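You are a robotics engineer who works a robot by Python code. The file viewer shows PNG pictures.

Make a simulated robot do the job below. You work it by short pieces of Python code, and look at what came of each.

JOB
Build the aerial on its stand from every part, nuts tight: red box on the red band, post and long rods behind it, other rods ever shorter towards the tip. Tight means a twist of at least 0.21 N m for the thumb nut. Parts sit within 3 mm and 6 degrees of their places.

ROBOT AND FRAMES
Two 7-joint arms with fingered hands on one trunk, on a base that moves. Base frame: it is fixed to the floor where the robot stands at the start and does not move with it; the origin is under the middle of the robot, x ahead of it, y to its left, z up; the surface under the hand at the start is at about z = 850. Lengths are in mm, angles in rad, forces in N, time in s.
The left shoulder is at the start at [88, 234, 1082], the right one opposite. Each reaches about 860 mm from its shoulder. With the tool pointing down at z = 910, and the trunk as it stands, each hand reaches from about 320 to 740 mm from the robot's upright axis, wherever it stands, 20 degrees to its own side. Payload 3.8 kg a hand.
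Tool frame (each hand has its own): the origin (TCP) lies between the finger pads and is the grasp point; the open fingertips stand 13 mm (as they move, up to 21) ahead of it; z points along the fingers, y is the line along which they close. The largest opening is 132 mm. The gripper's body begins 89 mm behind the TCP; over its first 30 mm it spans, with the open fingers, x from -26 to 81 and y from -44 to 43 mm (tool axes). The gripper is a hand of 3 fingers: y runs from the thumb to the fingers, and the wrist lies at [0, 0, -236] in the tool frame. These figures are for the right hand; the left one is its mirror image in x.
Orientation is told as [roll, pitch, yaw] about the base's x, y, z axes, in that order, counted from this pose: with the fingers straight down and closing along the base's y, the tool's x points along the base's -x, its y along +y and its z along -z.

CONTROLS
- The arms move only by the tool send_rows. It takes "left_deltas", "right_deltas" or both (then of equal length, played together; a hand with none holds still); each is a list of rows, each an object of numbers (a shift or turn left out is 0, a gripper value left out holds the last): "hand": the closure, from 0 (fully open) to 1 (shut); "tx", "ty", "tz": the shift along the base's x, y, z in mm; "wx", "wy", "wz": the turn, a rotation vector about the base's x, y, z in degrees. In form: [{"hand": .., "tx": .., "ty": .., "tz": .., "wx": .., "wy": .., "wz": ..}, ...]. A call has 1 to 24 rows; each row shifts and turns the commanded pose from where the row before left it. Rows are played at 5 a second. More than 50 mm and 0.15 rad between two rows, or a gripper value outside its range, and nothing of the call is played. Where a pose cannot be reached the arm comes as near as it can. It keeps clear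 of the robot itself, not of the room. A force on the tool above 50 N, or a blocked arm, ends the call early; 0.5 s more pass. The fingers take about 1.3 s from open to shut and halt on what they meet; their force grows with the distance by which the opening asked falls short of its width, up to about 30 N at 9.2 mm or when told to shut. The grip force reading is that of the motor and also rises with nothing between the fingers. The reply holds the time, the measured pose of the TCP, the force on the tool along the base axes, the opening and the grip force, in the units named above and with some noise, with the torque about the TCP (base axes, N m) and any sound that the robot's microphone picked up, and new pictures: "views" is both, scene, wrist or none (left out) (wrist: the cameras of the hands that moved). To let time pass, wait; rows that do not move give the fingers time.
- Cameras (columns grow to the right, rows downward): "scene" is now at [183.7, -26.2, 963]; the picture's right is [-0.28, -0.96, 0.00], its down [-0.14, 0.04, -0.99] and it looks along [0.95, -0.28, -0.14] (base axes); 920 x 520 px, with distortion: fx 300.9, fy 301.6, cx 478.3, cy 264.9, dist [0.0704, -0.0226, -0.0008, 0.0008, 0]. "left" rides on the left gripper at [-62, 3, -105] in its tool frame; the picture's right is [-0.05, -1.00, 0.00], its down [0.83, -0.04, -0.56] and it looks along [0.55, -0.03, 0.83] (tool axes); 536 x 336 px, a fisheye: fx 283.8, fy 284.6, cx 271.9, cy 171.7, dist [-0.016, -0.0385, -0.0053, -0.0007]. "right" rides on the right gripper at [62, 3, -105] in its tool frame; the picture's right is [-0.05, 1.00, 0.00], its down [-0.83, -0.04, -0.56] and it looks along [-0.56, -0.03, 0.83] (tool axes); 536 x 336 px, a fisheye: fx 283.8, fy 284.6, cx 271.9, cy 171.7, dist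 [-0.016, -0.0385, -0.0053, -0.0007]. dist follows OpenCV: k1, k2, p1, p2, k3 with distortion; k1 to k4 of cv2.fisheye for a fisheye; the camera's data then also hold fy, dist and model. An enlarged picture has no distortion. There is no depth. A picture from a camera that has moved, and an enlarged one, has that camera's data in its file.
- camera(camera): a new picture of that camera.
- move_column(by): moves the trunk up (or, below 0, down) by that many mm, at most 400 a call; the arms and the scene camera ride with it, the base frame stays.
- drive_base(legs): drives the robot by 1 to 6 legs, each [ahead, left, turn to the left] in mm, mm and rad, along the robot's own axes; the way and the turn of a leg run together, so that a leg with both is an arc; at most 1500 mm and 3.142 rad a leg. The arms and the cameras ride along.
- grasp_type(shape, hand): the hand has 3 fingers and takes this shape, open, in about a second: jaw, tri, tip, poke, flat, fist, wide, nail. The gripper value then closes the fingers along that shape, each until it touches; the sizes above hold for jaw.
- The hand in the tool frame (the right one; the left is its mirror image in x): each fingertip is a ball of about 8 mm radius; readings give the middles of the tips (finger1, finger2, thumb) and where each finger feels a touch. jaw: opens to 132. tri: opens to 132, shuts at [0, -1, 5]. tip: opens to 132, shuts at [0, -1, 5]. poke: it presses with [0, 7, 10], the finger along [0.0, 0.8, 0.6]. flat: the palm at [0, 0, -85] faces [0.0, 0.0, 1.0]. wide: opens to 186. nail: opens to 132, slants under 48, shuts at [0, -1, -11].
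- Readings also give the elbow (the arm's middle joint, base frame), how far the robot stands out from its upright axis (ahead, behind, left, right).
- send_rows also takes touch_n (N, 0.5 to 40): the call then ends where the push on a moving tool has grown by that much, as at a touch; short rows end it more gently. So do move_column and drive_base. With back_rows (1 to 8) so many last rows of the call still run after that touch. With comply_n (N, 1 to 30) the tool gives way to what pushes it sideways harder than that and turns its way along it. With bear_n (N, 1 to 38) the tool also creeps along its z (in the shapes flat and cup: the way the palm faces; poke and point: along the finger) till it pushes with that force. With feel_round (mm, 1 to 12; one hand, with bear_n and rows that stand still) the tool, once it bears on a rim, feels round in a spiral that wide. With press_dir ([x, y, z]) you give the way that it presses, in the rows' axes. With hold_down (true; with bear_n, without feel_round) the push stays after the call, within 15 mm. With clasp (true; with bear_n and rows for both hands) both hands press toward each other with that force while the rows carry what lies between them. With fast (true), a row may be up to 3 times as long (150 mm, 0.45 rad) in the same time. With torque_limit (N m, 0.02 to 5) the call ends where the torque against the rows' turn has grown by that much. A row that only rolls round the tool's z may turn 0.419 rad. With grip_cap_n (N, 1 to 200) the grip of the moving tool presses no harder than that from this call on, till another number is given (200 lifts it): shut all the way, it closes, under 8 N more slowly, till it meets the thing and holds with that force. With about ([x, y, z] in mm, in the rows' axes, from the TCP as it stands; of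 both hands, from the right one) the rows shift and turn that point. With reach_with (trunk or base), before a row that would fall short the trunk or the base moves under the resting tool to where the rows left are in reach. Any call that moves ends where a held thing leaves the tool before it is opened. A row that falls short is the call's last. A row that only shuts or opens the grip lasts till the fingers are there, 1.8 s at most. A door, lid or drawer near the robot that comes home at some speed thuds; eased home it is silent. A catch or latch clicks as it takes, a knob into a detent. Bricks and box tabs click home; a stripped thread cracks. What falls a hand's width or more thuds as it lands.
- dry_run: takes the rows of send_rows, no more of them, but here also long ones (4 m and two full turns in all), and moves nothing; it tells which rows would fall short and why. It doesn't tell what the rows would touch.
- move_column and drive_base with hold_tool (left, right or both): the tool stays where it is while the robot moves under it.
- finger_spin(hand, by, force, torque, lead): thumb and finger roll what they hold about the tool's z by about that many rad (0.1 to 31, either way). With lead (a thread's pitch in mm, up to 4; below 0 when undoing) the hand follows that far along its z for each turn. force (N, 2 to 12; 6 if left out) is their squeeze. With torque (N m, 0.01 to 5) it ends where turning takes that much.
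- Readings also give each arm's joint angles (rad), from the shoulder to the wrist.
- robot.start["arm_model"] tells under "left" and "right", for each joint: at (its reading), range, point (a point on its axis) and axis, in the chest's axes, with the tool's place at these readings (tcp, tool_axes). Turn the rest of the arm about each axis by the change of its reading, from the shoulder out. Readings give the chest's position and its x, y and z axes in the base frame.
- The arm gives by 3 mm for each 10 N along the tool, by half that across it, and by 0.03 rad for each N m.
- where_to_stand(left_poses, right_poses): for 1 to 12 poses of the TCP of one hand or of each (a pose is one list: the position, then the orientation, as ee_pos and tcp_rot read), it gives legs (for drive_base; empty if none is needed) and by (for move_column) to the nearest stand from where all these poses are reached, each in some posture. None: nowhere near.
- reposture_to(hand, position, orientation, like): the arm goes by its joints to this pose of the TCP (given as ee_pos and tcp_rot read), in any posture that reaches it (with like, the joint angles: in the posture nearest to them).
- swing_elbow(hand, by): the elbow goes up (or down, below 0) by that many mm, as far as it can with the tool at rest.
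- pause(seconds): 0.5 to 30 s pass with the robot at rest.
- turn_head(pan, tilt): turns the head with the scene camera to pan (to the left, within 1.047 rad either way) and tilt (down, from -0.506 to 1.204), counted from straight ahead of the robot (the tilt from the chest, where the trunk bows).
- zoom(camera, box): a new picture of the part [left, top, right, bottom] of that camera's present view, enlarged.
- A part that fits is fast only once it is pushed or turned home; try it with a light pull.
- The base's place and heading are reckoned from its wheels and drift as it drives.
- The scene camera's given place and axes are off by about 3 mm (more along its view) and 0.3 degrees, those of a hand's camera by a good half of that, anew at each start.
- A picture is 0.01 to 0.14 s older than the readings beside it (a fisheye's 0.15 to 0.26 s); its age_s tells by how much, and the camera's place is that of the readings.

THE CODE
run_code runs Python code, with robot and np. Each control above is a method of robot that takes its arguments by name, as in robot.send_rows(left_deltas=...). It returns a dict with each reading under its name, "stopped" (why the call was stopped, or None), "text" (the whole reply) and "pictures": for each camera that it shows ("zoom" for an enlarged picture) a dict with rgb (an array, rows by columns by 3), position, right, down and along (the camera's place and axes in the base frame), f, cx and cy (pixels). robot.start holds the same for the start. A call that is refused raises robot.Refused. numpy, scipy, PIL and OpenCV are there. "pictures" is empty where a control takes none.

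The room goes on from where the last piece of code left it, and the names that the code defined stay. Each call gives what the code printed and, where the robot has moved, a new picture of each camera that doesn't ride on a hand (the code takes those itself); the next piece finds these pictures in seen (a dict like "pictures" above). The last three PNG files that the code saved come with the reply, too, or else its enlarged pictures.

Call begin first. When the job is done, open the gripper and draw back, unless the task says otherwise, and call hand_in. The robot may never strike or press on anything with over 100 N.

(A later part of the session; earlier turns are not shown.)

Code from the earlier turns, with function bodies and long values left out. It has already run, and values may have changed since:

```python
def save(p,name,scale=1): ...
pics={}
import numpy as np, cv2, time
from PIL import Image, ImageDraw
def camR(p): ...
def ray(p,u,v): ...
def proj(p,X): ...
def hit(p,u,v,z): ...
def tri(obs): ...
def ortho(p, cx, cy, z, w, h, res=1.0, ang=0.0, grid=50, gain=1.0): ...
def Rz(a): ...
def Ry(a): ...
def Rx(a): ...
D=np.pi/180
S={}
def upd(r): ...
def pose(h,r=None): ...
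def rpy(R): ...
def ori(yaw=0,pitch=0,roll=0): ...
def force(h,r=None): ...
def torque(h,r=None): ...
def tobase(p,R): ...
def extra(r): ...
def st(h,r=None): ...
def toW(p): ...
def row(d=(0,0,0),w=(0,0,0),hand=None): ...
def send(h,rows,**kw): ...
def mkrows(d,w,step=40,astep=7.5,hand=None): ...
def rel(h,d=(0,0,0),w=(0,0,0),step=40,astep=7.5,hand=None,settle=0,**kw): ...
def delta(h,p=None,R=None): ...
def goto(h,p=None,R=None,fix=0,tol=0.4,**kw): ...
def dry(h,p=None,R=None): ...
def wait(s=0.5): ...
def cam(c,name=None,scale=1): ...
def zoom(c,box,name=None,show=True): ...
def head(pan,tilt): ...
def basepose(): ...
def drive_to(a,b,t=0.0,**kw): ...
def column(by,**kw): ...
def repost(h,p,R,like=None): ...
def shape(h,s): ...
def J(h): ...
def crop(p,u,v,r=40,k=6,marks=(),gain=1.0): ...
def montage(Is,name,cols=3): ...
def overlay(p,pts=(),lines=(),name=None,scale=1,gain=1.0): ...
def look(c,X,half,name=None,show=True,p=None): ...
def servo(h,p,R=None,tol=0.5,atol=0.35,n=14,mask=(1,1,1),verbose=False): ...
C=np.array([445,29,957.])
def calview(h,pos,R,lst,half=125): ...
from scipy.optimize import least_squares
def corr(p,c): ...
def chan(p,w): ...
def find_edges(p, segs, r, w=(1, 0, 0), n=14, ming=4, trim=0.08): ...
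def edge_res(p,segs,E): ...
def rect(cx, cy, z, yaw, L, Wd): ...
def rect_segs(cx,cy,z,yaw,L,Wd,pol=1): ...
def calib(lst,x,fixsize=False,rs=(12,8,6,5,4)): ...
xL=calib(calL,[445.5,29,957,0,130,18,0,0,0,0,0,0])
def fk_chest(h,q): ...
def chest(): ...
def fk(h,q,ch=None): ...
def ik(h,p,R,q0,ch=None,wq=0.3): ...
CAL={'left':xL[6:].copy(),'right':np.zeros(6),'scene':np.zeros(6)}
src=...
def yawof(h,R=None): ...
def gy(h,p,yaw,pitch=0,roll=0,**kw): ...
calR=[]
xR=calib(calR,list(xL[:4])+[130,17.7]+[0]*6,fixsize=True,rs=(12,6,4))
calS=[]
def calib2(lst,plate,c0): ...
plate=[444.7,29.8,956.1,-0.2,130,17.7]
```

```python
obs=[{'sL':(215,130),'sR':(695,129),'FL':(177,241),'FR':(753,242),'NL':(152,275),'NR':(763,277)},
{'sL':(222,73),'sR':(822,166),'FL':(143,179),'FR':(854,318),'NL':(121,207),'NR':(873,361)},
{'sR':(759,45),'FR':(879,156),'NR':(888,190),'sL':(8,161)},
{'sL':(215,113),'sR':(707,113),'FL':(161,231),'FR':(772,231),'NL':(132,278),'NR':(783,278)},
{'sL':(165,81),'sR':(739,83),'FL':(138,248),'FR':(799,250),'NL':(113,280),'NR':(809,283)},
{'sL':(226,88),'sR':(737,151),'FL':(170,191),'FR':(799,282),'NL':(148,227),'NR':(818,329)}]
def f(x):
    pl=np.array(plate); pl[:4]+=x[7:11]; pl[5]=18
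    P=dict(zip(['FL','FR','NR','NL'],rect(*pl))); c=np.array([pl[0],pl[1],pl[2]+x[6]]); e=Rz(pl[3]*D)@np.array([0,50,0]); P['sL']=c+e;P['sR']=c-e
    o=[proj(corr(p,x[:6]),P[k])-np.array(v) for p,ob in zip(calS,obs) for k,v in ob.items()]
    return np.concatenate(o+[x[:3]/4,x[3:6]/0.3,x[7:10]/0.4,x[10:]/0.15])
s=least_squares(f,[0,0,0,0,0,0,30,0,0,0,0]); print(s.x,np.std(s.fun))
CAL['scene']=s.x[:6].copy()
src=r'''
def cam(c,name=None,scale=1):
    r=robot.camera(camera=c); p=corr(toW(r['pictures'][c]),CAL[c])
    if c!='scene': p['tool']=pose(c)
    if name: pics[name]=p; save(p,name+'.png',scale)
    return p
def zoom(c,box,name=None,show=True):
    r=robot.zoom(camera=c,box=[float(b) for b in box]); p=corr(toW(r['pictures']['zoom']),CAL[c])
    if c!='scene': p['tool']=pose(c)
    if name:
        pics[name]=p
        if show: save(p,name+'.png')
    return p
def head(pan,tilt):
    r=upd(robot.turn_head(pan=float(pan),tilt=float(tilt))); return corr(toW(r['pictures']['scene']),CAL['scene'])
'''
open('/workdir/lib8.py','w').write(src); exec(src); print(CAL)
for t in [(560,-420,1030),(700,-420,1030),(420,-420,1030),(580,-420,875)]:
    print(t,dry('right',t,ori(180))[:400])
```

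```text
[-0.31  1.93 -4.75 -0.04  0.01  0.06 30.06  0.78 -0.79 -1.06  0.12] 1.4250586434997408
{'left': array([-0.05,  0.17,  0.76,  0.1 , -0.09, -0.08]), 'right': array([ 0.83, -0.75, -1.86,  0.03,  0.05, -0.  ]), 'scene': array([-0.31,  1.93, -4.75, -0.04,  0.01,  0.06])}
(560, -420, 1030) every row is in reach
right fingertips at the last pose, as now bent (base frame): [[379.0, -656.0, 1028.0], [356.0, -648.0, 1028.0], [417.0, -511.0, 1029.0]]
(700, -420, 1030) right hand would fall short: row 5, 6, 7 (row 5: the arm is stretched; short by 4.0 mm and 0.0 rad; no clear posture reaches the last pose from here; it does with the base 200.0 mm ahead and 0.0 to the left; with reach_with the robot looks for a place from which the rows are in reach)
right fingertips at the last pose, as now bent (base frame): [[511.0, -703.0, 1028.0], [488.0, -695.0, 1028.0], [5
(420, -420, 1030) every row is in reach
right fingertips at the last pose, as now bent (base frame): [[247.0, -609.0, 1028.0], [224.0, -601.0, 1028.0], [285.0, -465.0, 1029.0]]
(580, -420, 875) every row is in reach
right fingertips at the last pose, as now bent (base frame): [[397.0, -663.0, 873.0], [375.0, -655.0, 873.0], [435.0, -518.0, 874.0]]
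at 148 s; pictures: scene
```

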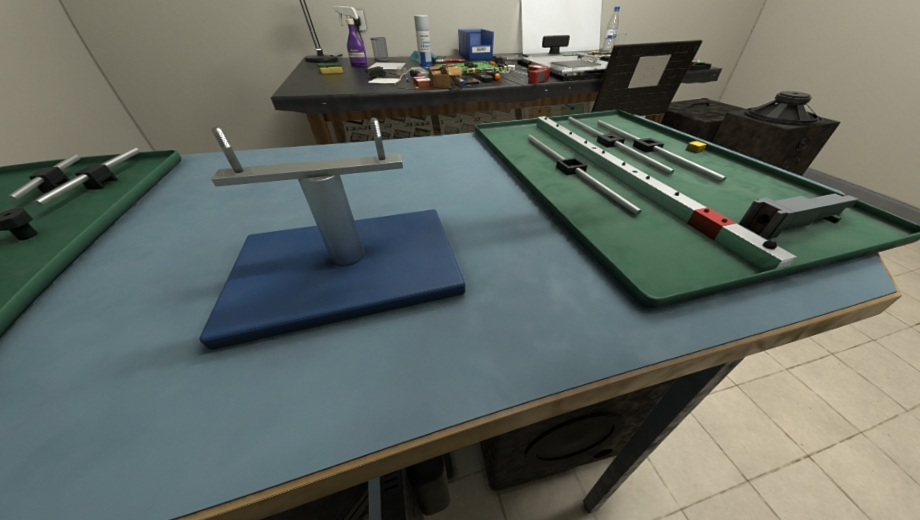

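```python
src=r'''
def tiles(c,half=84,us=(100,268,436),vs=(84,252)):
    return [zoom(c,[u-half,v-half,u+half,v+half]) for v in vs for u in us]
def orthoM(ps,cx,cy,z,w,h,res=1.0,ang=0.0,grid=50,gain=1.0):
    W=int(w/res);H=int(h/res); uu,vv=np.meshgrid(np.arange(W),np.arange(H))
    a=(H/2-vv)*res; b=(W/2-uu)*res; c,s=np.cos(ang),np.sin(ang)
    X=np.stack([cx+a*c-b*s,cy+a*s+b*c,np.full(a.shape,float(z))],-1)
    out=np.zeros((H,W,3),np.uint8)
    for p in ps:
        q=proj(p,X).astype(np.float32); hh,ww=p['rgb'].shape[:2]
        m=(q[...,0]>=0)&(q[...,0]<=ww-1)&(q[...,1]>=0)&(q[...,1]<=hh-1)
        im=cv2.remap(p['rgb'],q[...,0],q[...,1],cv2.INTER_CUBIC); out[m]=im[m]
    out=np.clip(255*(out/255.)**(1/gain),0,255).astype(np.uint8)
    I=Image.fromarray(out)
    if grid:
        d=ImageDraw.Draw(I,'RGBA')
        def px(x,y):
            dx,dy=x-cx,y-cy; a=dx*c+dy*s; b=-dx*s+dy*c
            return (W/2-b/res,H/2-a/res)
        L=max(w,h)
        for x in np.arange(np.floor((cx-L)/grid)*grid,cx+L,grid):
            d.line([px(x,cy-L),px(x,cy+L)],fill=(255,255,0,50)); t=px(x,cy+w/2-2*res); d.text((2,t[1]),'%d'%x,fill=(255,255,0,255))
        for y in np.arange(np.floor((cy-L)/grid)*grid,cy+L,grid):
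            d.line([px(cx-L,y),px(cx+L,y)],fill=(255,255,0,50)); t=px(cx+h/2,y); d.text((t[0]+2,2),'%d'%y,fill=(0,255,255,255))
    return I
'''
open('/workdir/lib9.py','w').write(src); exec(src)
gy('right',[600,-430,1080],90,30); wait(1); st('right')
p=cam('right'); tR1=[p]+tiles('right')
orthoM(tR1,580,-420,868,400,600,res=0.45).save('o1.png')
```

```text
right p [ 602.52 -427.98 1083.  ] rpy [-0.   30.02 89.98] F [-0.6   0.21  0.2 ] T [-0.02 -0.02  0.02] gap 132.4 gf 0.1 | None left_mean force: [0.24, 0.08, -0.3] | right_mean force: [0.08, -0.28, 0.13]
at 152 s; pictures: scene, o1.png
```

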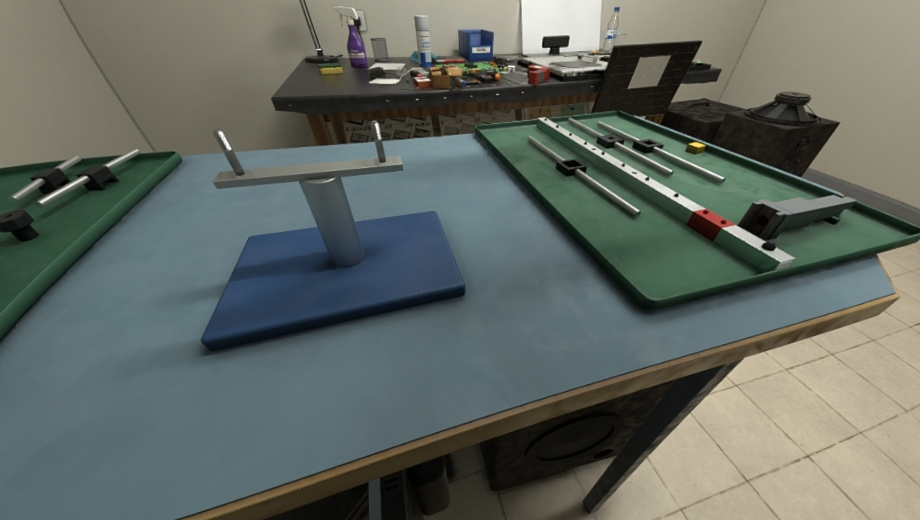

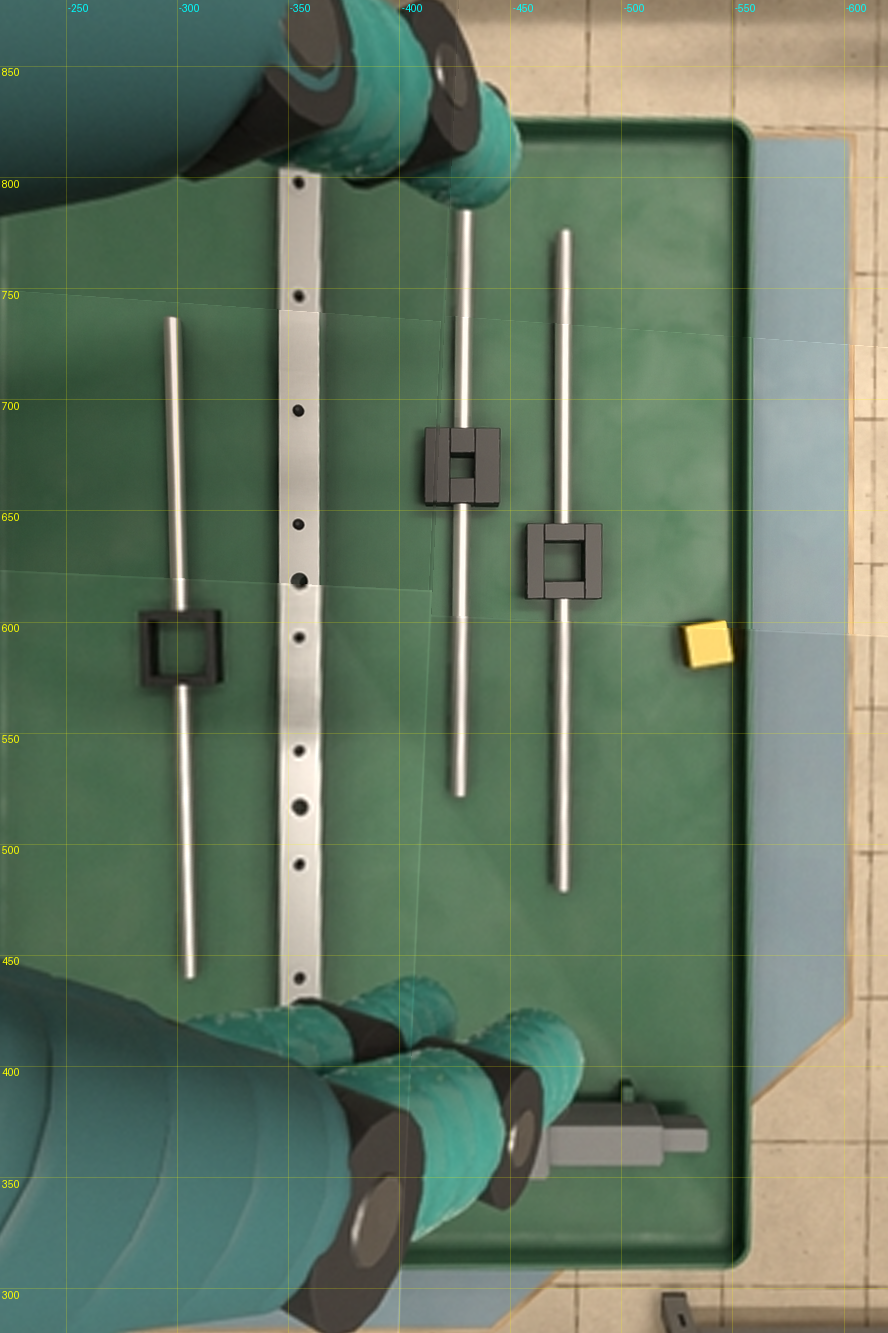

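```python
gy('right',[380,-445,1000],180,30); wait(1); st('right')
p=cam('right'); tR2=[p]+tiles('right',half=70,us=(140,268,396),vs=(100,236))
orthoM(tR2,370,-445,873,240,150,res=0.2,grid=10).save('o1.png')
head(-0.9,0.5); wait(0.5)
look('scene',[365,-460,870],75,'post_s1')
look('scene',[590,-535,865],35,'cap_s1')
```

```text
right p [ 380.44 -445.11 1000.6 ] rpy [  0.    30.25 179.88] F [-1.35 -0.37  1.1 ] T [0.01 0.04 0.04] gap 132.4 gf 0.0 | None left_mean force: [-0.08, 0.02, 0.03] | right_mean force: [0.17, -0.02, -0.01]
at 157 s; pictures: scene, o1.png, post_s1.png, cap_s1.png
```

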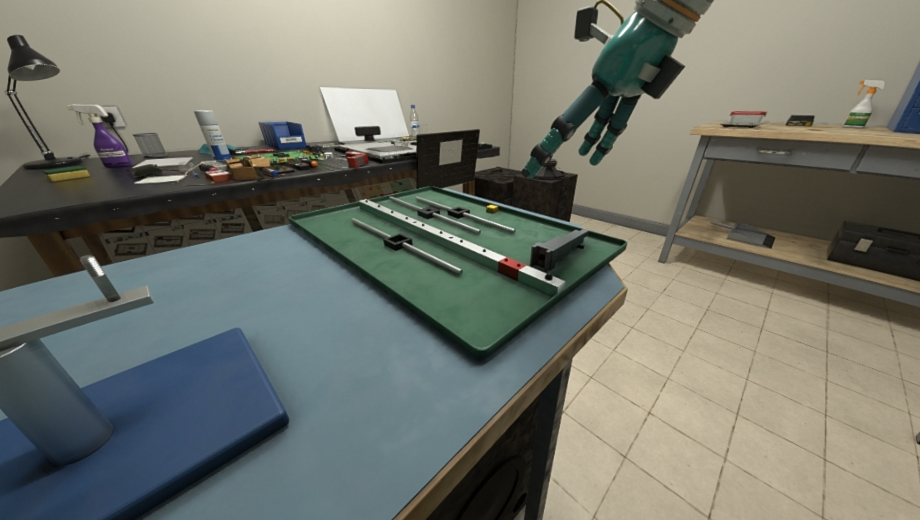

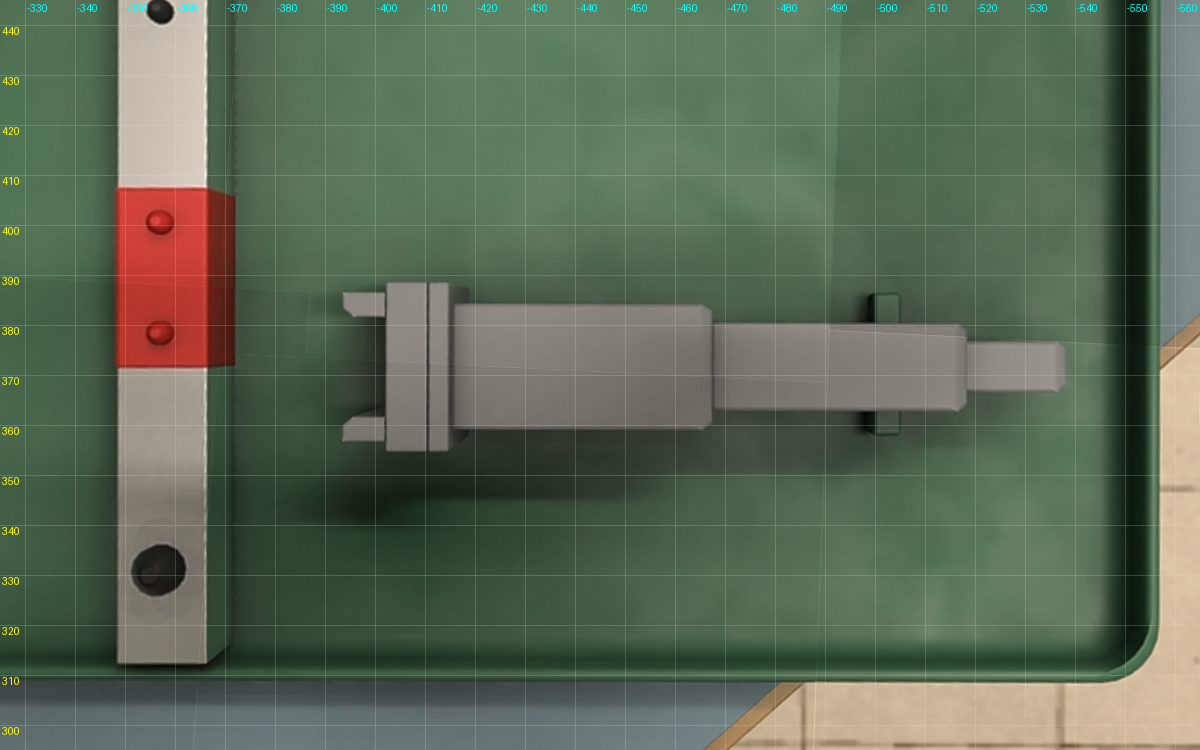

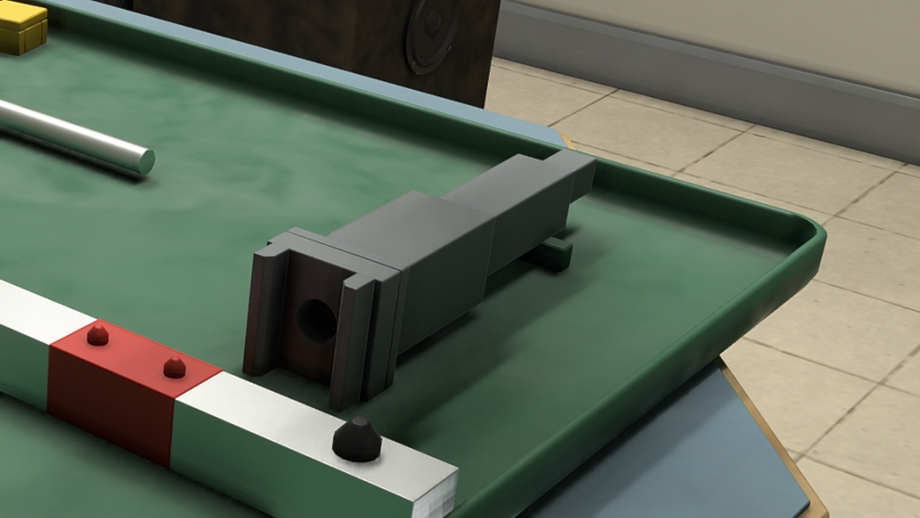

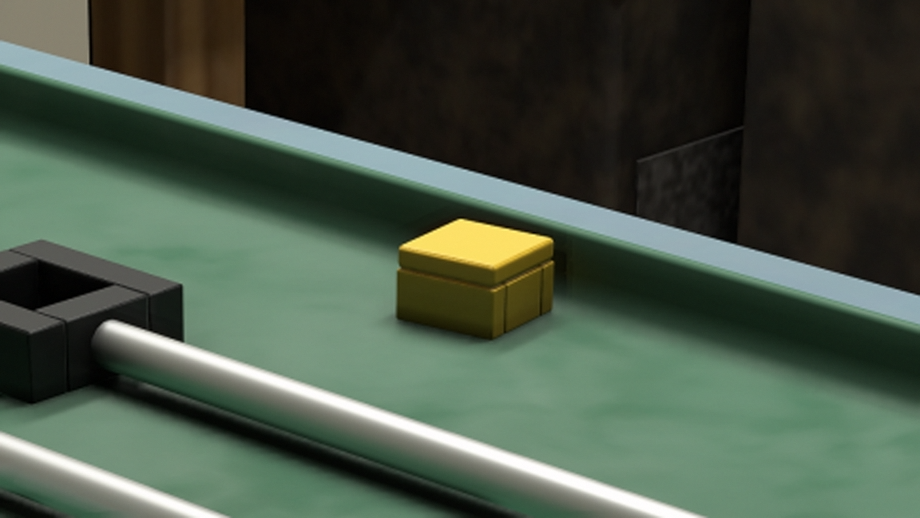

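```python
gy('right',[400,-200,1040],180); head(-0.6,0.1)
Is=[]
for sh,vals in [('jaw',(0.72,0.87)),('tip',(0.72,)),('nail',(0.72,0.8,0.88))]:
    shape('right',sh)
    for v in vals:
        send('right',[row(hand=v),row(),row()]); wait(0.5)
        print(sh,v,S['right_finger_gap'],S['right_fingertips'],S['right_finger_force'])
        p=look('scene',pose('right')[0]+[0,0,35],130); Is.append(Image.fromarray(p['rgb']).crop((160,0,760,518)))
montage(Is,'m',3)
```

```text
jaw 0.72 36.5 [[11.9, 26.8, 4.9], [-11.7, 25.9, 5.0], [-0.1, -26.9, 3.8]] 0.1
jaw 0.87 17.1 [[12.6, 17.5, 5.4], [-11.7, 16.8, 5.4], [1.0, -17.4, 4.4]] 0.0
tip 0.72 36.8 [[12.3, 27.2, 5.1], [-12.2, 27.3, 5.1], [0.2, -27.4, 4.2]] 0.1
nail 0.72 36.4 [[12.5, 25.6, -10.9], [-11.7, 25.9, -10.9], [0.1, -28.8, -12.2]] 0.2
nail 0.8 26.0 [[12.2, 21.6, -11.0], [-12.4, 20.8, -10.8], [-0.6, -21.9, -12.0]] 0.0
nail 0.88 15.3 [[11.4, 15.9, -11.5], [-12.1, 16.3, -11.2], [0.6, -17.1, -11.5]] 0.1
at 178 s; pictures: scene, m.png
```

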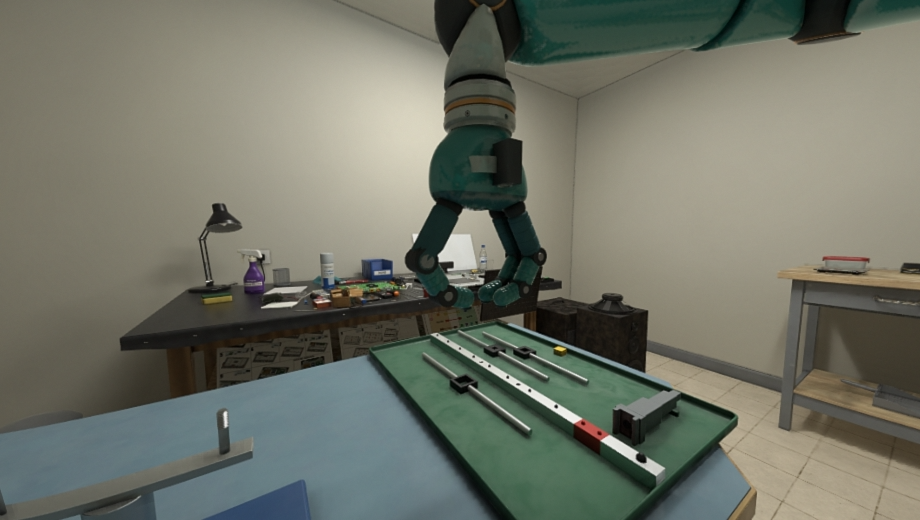

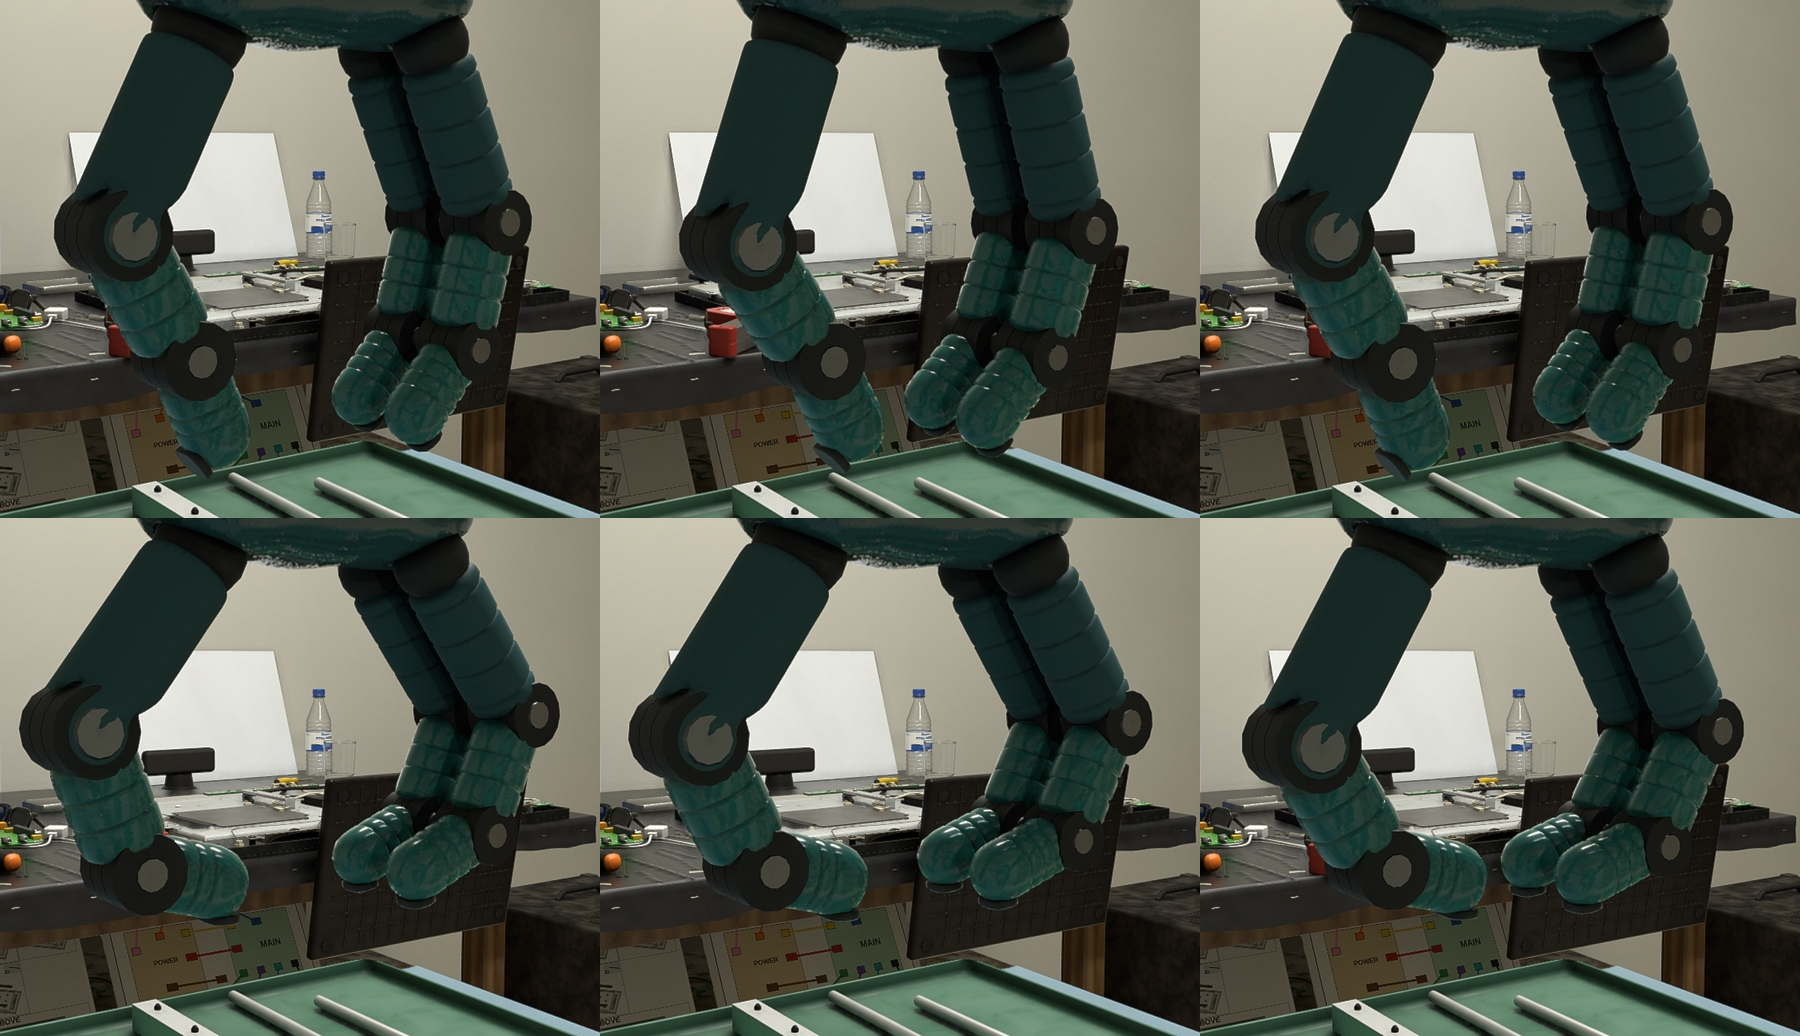

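```python
shape('right','jaw'); gy('right',[420,-280,1080],180)
gy('left',[500,470,1020],0,-30); wait(1); st('left')
p=cam('left'); tL1=[p]+tiles('left',half=66,us=(140,268,396),vs=(66,170,270))
print(dry('left',[720,430,1020],ori(0,-35))[:300])
gy('left',[720,430,1020],0,-30); wait(1); st('left')
p=cam('left'); tL2=[p]+tiles('left',half=66,us=(140,268,396),vs=(66,170,270))
orthoM(tL1,460,460,875,400,330,res=0.3,gain=1.4).save('o1.png')
orthoM(tL2,700,460,875,400,330,res=0.3,gain=1.4).save('o2.png')
```

```text
left p [ 503.66  469.   1019.9 ] rpy [  0.17 -29.74   0.03] F [-0.48  0.47  0.  ] T [ 0.04  0.01 -0.01] gap 131.8 gf 0.1 | None left_mean force: [0.18, 0.1, 0.01] | right_mean force: [-0.07, -0.05, 0.06]
every row is in reach
left fingertips at the last pose, as now bent (base frame): [[857.0, 233.0, 1022.0], [839.0, 240.0, 1008.0], [798.0, 96.0, 1016.0]]
left p [ 718.56  432.58 1016.9 ] rpy [  0.11 -30.02  -0.09] F [-0.69 -0.45 -0.6 ] T [ 0.    0.02 -0.03] gap 131.8 gf 0.1 | None left_mean force: [-0.23, -0.02, -0.29] | right_mean force: [-0.04, -0.21, -0.2]
at 186 s; pictures: scene, o1.png, o2.png
```

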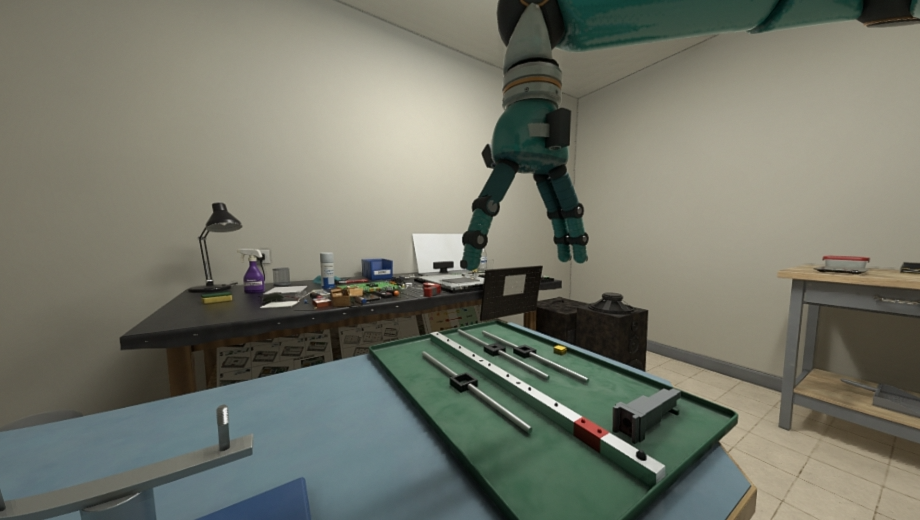

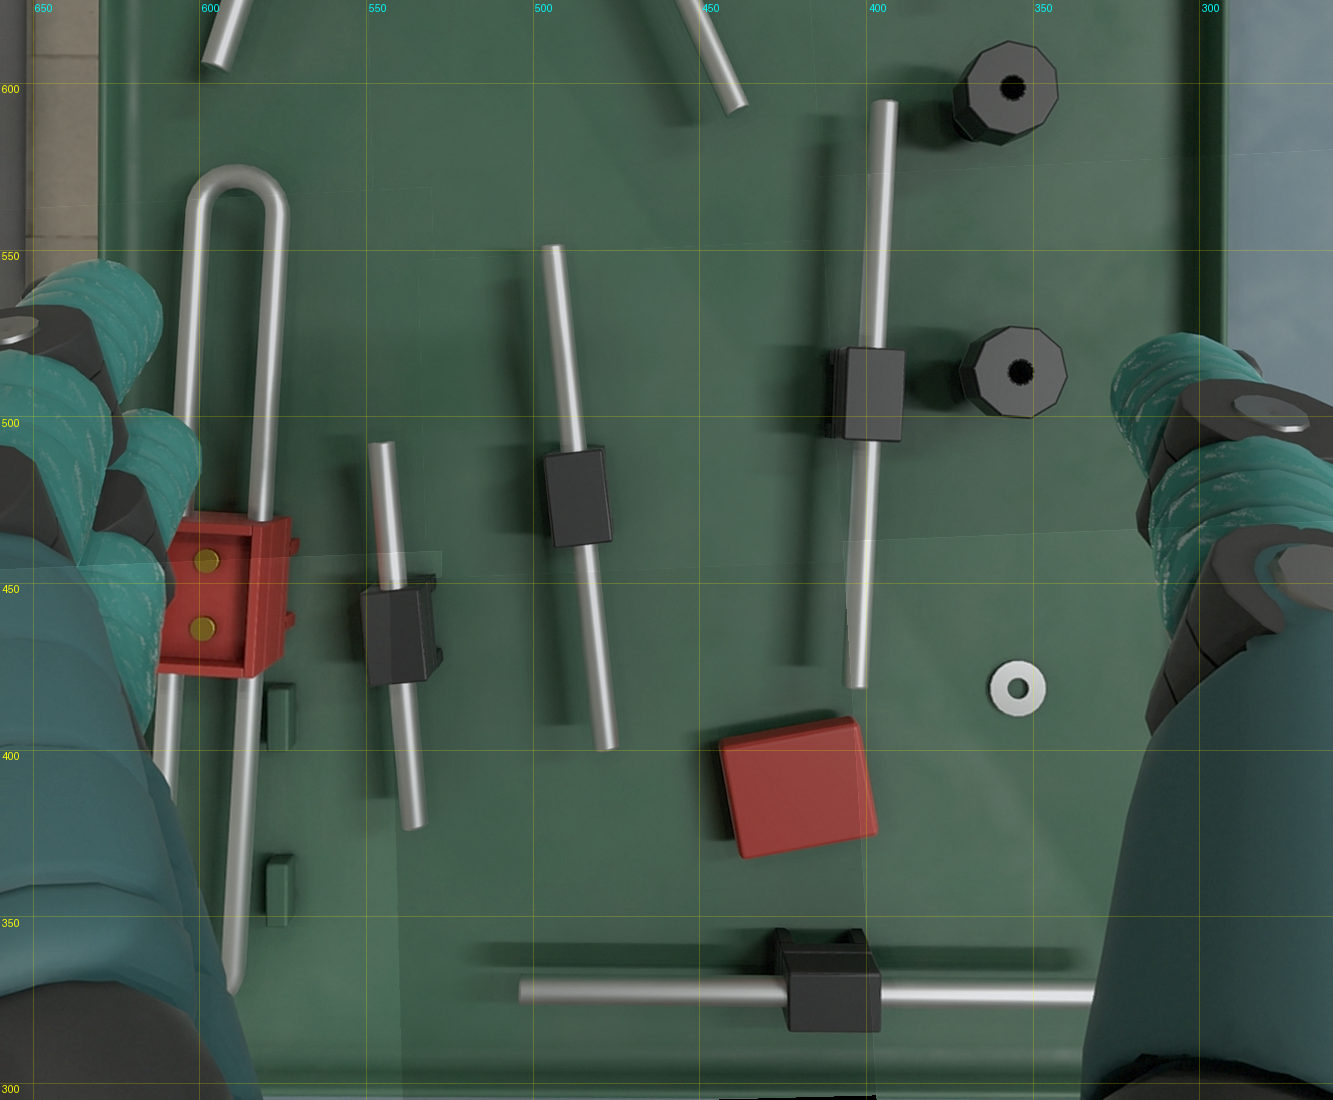

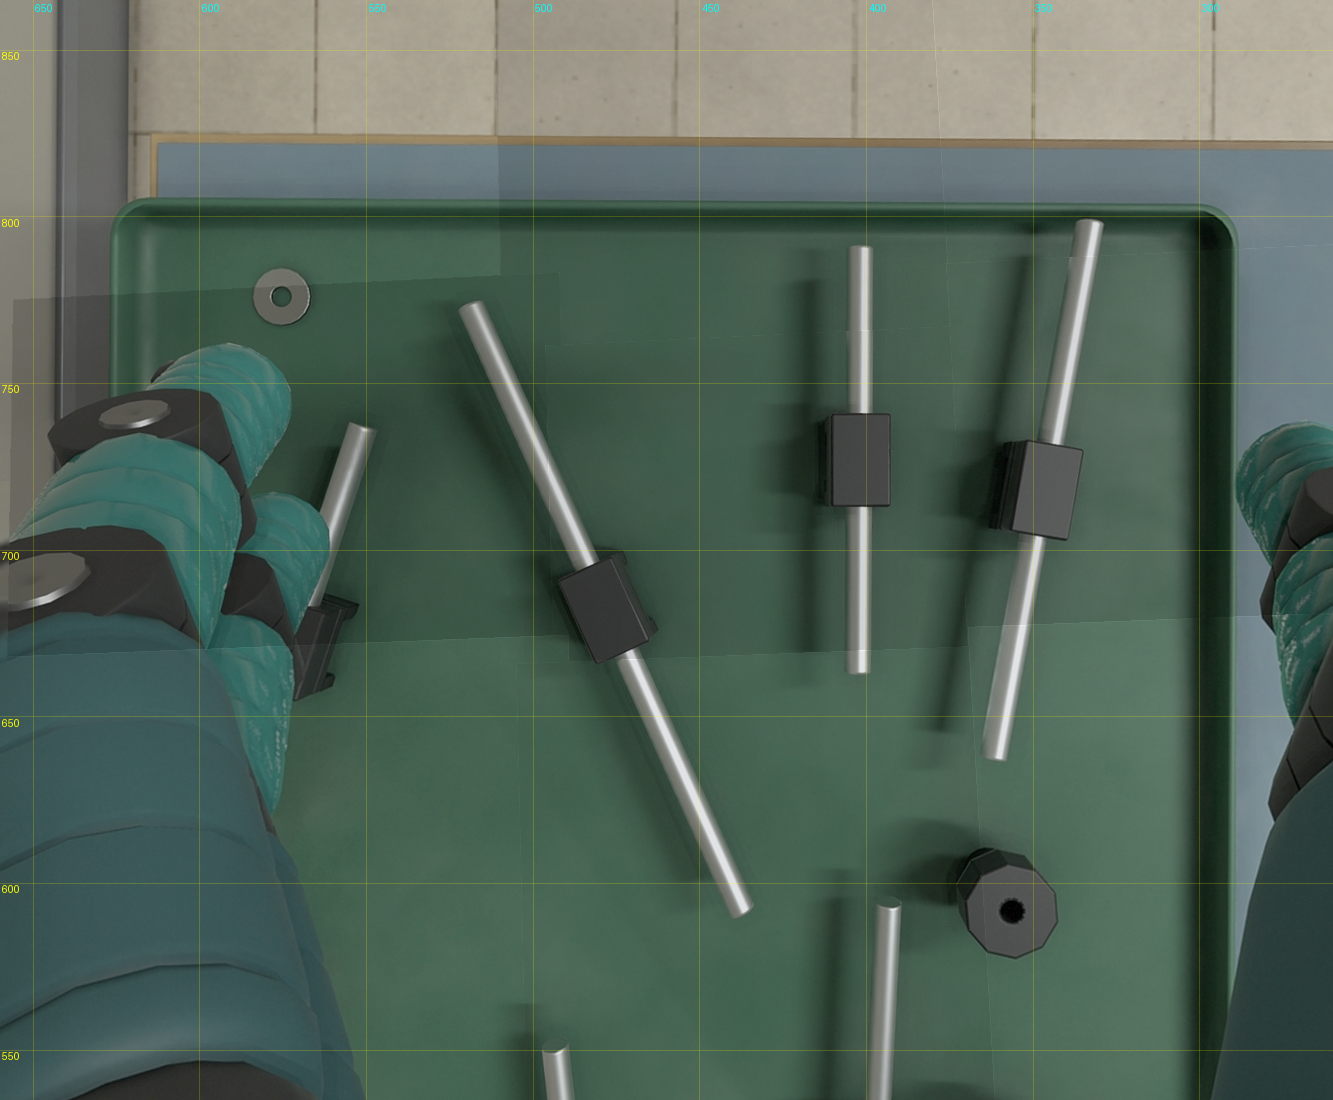

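```python
gy('left',[520,430,1060],0,0)
head(0.8,0.45); wait(0.5)
look('scene',[505,375,870],45,'nut_s')
look('scene',[440,560,875],60,'box_s')
look('scene',[390,400,862],62,'lid_s')
```

```text
at 190 s; pictures: scene, nut_s.png, box_s.png, lid_s.png
```

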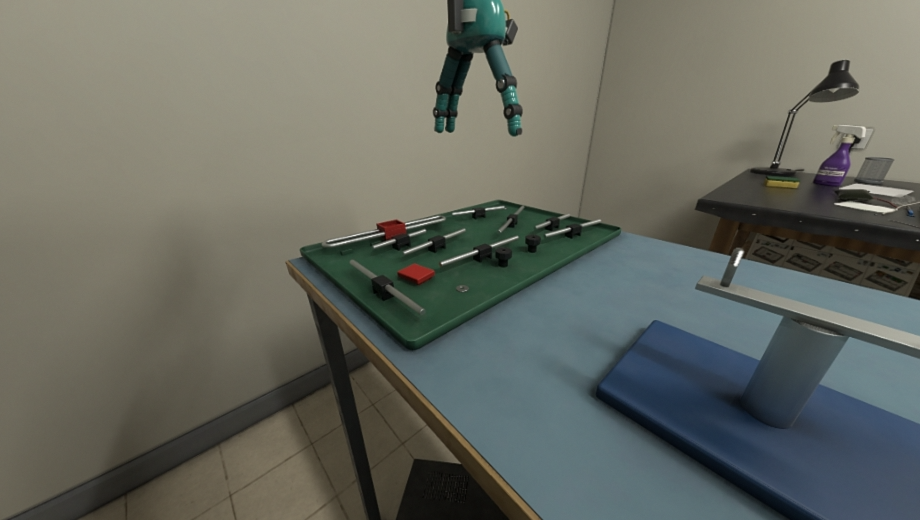

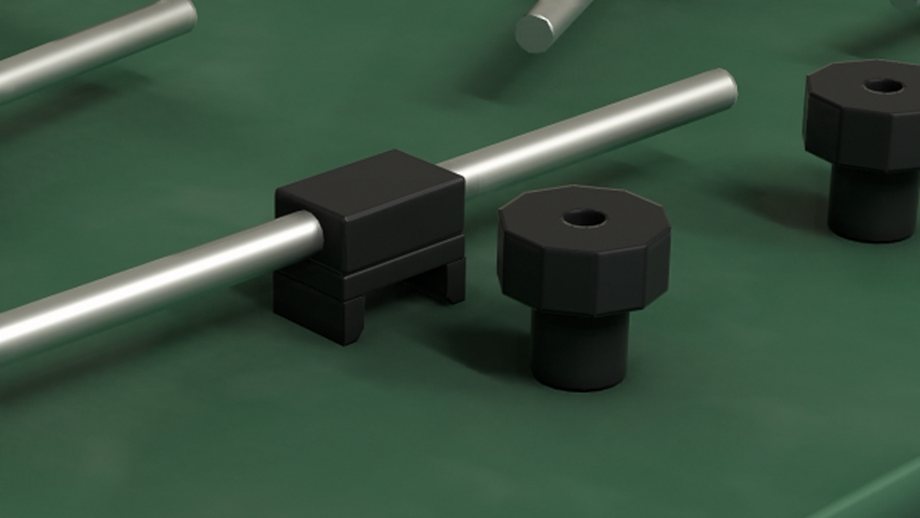

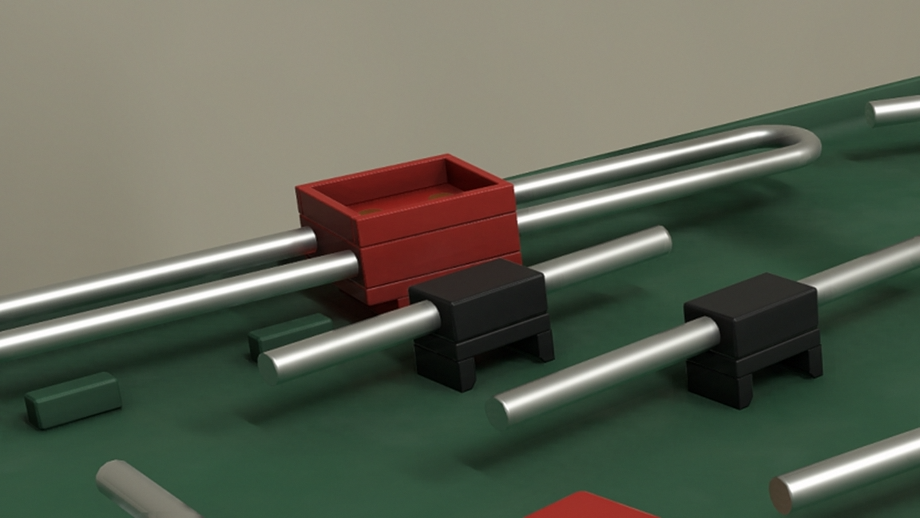

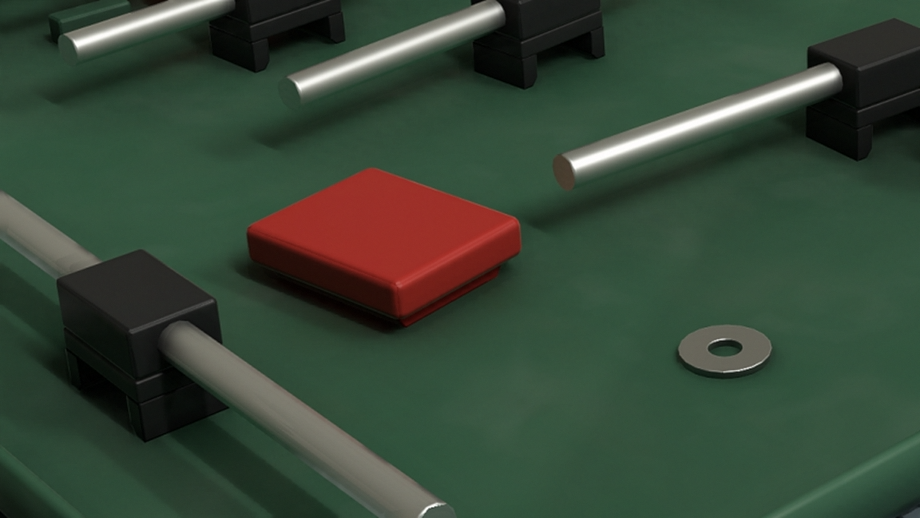

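```python
src=r'''
def tri2(rays):
    A=np.zeros((3,3)); b=np.zeros(3)
    for o,d in rays:
        d=d/np.linalg.norm(d); M=np.eye(3)-np.outer(d,d); A+=M; b+=M@o
    X=np.linalg.solve(A,b); return X,np.round([np.linalg.norm(np.cross(X-o,d/np.linalg.norm(d))) for o,d in rays],2)
def pr(p,u,v): return (np.array(p['position']),ray(p,u,v))
def oray(p,X): return (np.array(p['position']),np.array(X,float)-p['position'])
def zat(p,u,v,ab):
    o=p['position']; d=ray(p,u,v); t=((np.array(ab[:2])-o[:2])@d[:2])/(d[:2]@d[:2]); return (o+t*d)[2]
'''
open('/workdir/lib10.py','w').write(src); exec(src)
O=lambda u,v:oray(tL1[0],[460+(550-v)*.3,460+(666.5-u)*.3,875])
n=pics['nut_s'];b=pics['box_s'];l=pics['lid_s']
X,e=tri2([O(1020,372),pr(n,584,217)]); print('nut top',X,e,'knob bottom',zat(n,597,317,X[:2]+13*np.array([-0.72,-0.69])),'bottom',zat(n,580,391,X[:2]+7.5*np.array([-0.72,-0.69])))
print('knob width',np.linalg.norm(hit(n,498,219,X[2])-hit(n,671,219,X[2])),'neck',np.linalg.norm(hit(n,532,368,856)-hit(n,627,368,856)))
X,e=tri2([O(901,441),pr(n,343,221)]); print('clip corner',X,e,[round(zat(n,345,v,X),1) for v in(275,302,345)])
print('clip top',[hit(n,u,v,X[2]) for u,v in[(276,188),(394,149),(466,178)]])
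print('rod end',*tri2([O(857,688),pr(l,565,172)]))
print('washer',*tri2([O(1018,688),pr(l,725,348)]))
X,e=tri2([O(877,833),pr(l,398,288)]); print('lid',X,e,zat(l,398,317,X),[hit(l,u,v,X[2]) for u,v in[(247,228),(372,166),(521,217)]])
X,e=tri2([O(252,677),pr(b,358,220)]); print('box',X,e,[round(zat(b,u,v,X),1) for u,v in((361,246),(365,288),(367,305))],[hit(b,u,v,X[2]) for u,v in[(295,187),(449,153),(514,183)]])
ps=pics['post_s1']; O2=lambda u,v:oray(tR2[0],[370+(375-v)*.2,-445+(600-u)*.2,873])
for nme,a_,b_ in [('boom rear-left',(117,663),(415,490)),('boom rear right',(206,663),(458,467)),('red near-left',(116,367),(174,400)),('bigpeg top',(149,574),(360,421)),('redpeg top',(158,333),(174,359)),('post base corner',(448,451),(402,270)),('cheek tip',(343,440),(358,290)),('step1 end',(706,430),(494,217)),('step2 end',(960,410),(573,172)),('tip end',(1060,391),(597,161))]:
    print(nme,*tri2([O2(*a_),pr(ps,*b_)]))
```

```text
nut top [513.32 356.26 880.49] [0.17 0.17] knob bottom 869.0895837892917 bottom 853.3390371100032
knob width 27.527815188699122 neck 15.33926941831146
clip corner [492.75 389.85 875.7 ] [0.03 0.03] [np.float64(866.1), np.float64(861.2), np.float64(853.4)]
clip top [array([494.62, 407.63, 875.7 ]), array([521.24, 406.2 , 875.7 ]), array([520.56, 388.54, 875.7 ])]
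rod end [418.11 401.46 871.51] [0.79 0.79]
washer [412.57 345.34 854.97] [0.49 0.49]
lid [371.03 393.65 865.21] [0.77 0.77] 858.655342915052 [array([363.96, 435.7 , 865.21]), array([398.59, 442.81, 865.21]), array([406.85, 400.87, 865.21])]
box [425.07 580.23 884.04] [0.46 0.46] [np.float64(877.0), np.float64(865.8), np.float64(861.2)] [array([426.53, 614.8 , 884.04]), array([470.75, 613.01, 884.04]), array([469.2 , 578.01, 884.04])]
boom rear-left [ 313.04 -348.89  874.51] [0.25 0.25]
boom rear right [ 312.71 -365.8   872.47] [0.51 0.51]
red near-left [ 371.59 -347.81  872.09] [0.03 0.03]
bigpeg top [ 331.59 -357.08  879.24] [0.14 0.14]
redpeg top [ 378.76 -357.36  875.66] [0.39 0.39]
post base corner [ 357.08 -415.63  884.68] [1.21 1.21]
cheek tip [ 358.26 -396.47  886.  ] [0.02 0.02]
step1 end [ 360.67 -465.12  881.29] [1.06 1.06]
step2 end [ 364.3  -515.2   877.55] [1.11 1.11]
tip end [ 367.55 -536.36  873.6 ] [0.82 0.82]
at 190 s; pictures: none, as the robot has not moved
```

```python
src=r'''
def hv(gap): return float(np.clip(1-(gap+0.2)/131.5,0,1))
def grip(h,gap=None,v=None,n=1,**kw):
    v=hv(gap) if v is None else v
    r=send(h,[row(hand=v)]+[row() for i in range(n)],**kw); return r
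def fitm(ps,fn,x,rs=(12,6,3),w=(1,0,0),n=14,prior=None,ming=4,trim=0.08,verbose=True):
    x=np.array(x,float); x0=x.copy()
    for r in rs:
        Es=[find_edges(p,fn(x,p),r,w=w,n=n,ming=ming,trim=trim) for p in ps]
        def f(x):
            o=np.concatenate([edge_res(p,fn(x,p),E) for p,E in zip(ps,Es)])
            o=np.sign(o)*np.sqrt(2*(np.sqrt(1+(o/0.7)**2)-1))*0.7
            return np.concatenate([o,(x-x0)/np.array(prior if prior is not None else [10.]*len(x))])
        s=least_squares(f,x); x=s.x
    if verbose: print('fit',x,'res %.2f n %d'%(np.median(abs(s.fun)),len(s.fun)))
    return x
def circ(c,r,pol=0,n=12,R=np.eye(3)):
    c=np.array(c,float); t=np.arange(n+1)*2*np.pi/n; k=1/np.cos(np.pi/n)**0.66
    P=[c+R@np.array([np.cos(a),np.sin(a),0])*r*k for a in t]; return [(P[i],P[i+1],c,pol) for i in range(n)]
def seglines(sg): return [[s[0],s[1]] for s in sg]
'''
open('/workdir/lib11.py','w').write(src); exec(src)
gy('left',[420,380,1060],0,0)
head(-0.65,0.4)
grip('right',36)
gy('right',[561,-356.5,1000],180); gy('right',[561,-356.5,915],180); servo('right',[561,-356.5,915],ori(180),tol=1,verbose=True); wait(0.5); st('right')
p=cam('right','r0',2); z=look('right',[570,-356.5,872],130,'r1')
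```

```text
servo 2 [-0.29 -0.5   0.3 ] [-0.11  0.17  0.01]
right p [ 561.29 -356.    914.9 ] rpy [ -0.11   0.17 179.99] F [-0.62 -0.64 -0.1 ] T [0.   0.02 0.  ] gap 35.3 gf 0.0 | None left_mean force: [-0.23, -0.08, -0.05] | right_mean force: [-0.23, 0.41, -0.32]
at 199 s; pictures: scene, r0.png, r1.png
```

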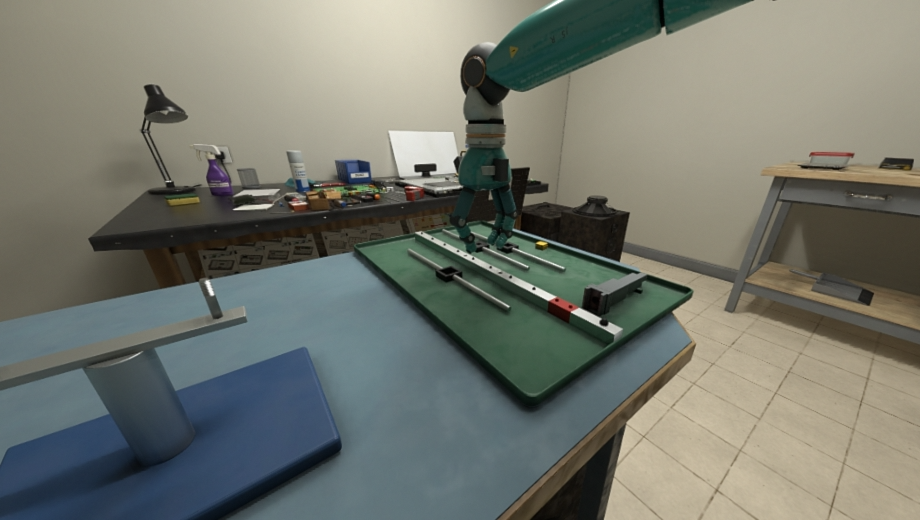

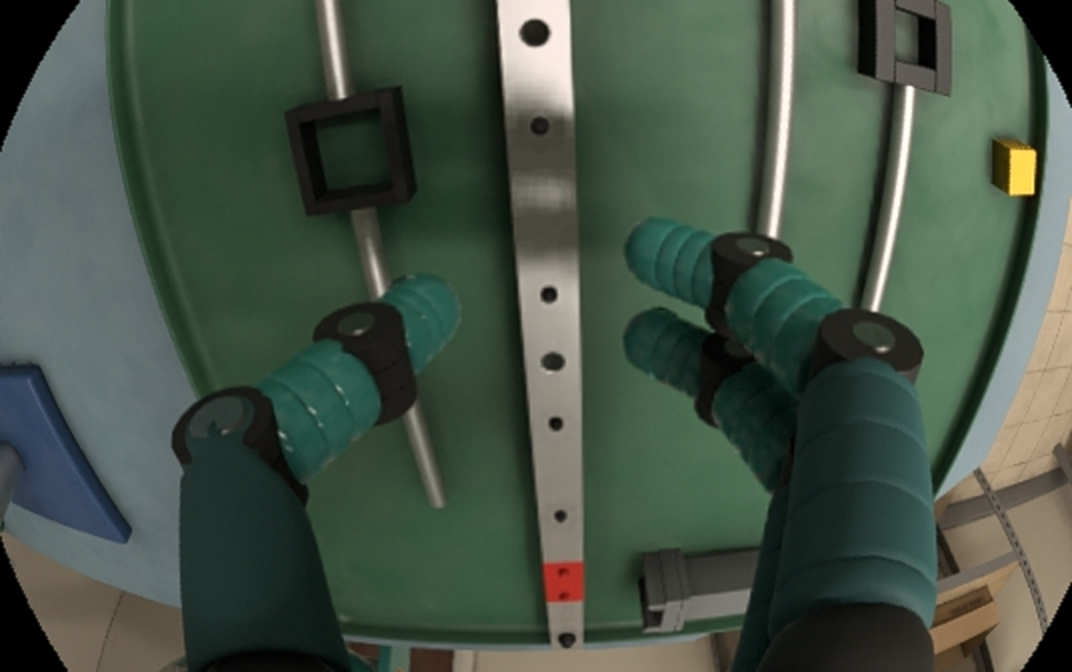

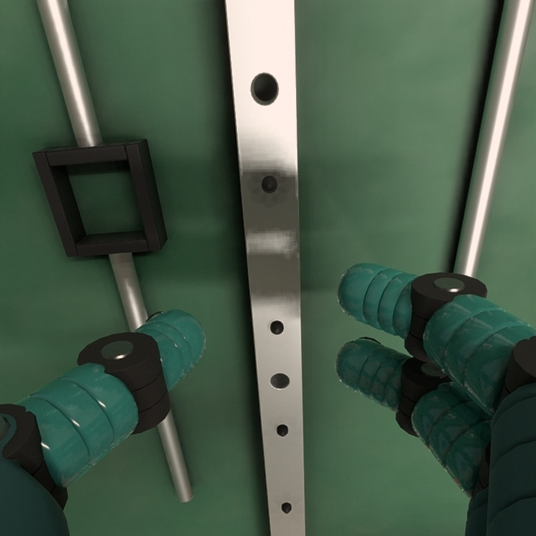

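```python
z=pics['r1']
for zz in(871,872,873):
    A=hit(z,264.5,89,zz);B=hit(z,280,380.5,zz); print(zz,A,B,np.linalg.norm(A-B), np.linalg.norm(hit(z,250,89,zz)-hit(z,279,89,zz)))
s=look('scene',[780,-356,870],30,'tip_s')
overlay(s,pts=[[a,-356.5,872] for a in(742.8,792.8)]+[[807.8,-347.5,872],[807.8,-365.5,872]],name='tip_s')
```

```text
871 [ 617.67 -357.63  871.  ] [ 516.48 -357.95  871.  ] 101.19757277680607 8.204398272461514
872 [ 617.71 -357.65  872.  ] [ 517.19 -357.96  872.  ] 100.52082646873298 8.149532369174514
873 [ 617.74 -357.67  873.  ] [ 517.9  -357.98  873.  ] 99.84408016066 8.094666465887514
at 199 s; pictures: tip_s.png
```

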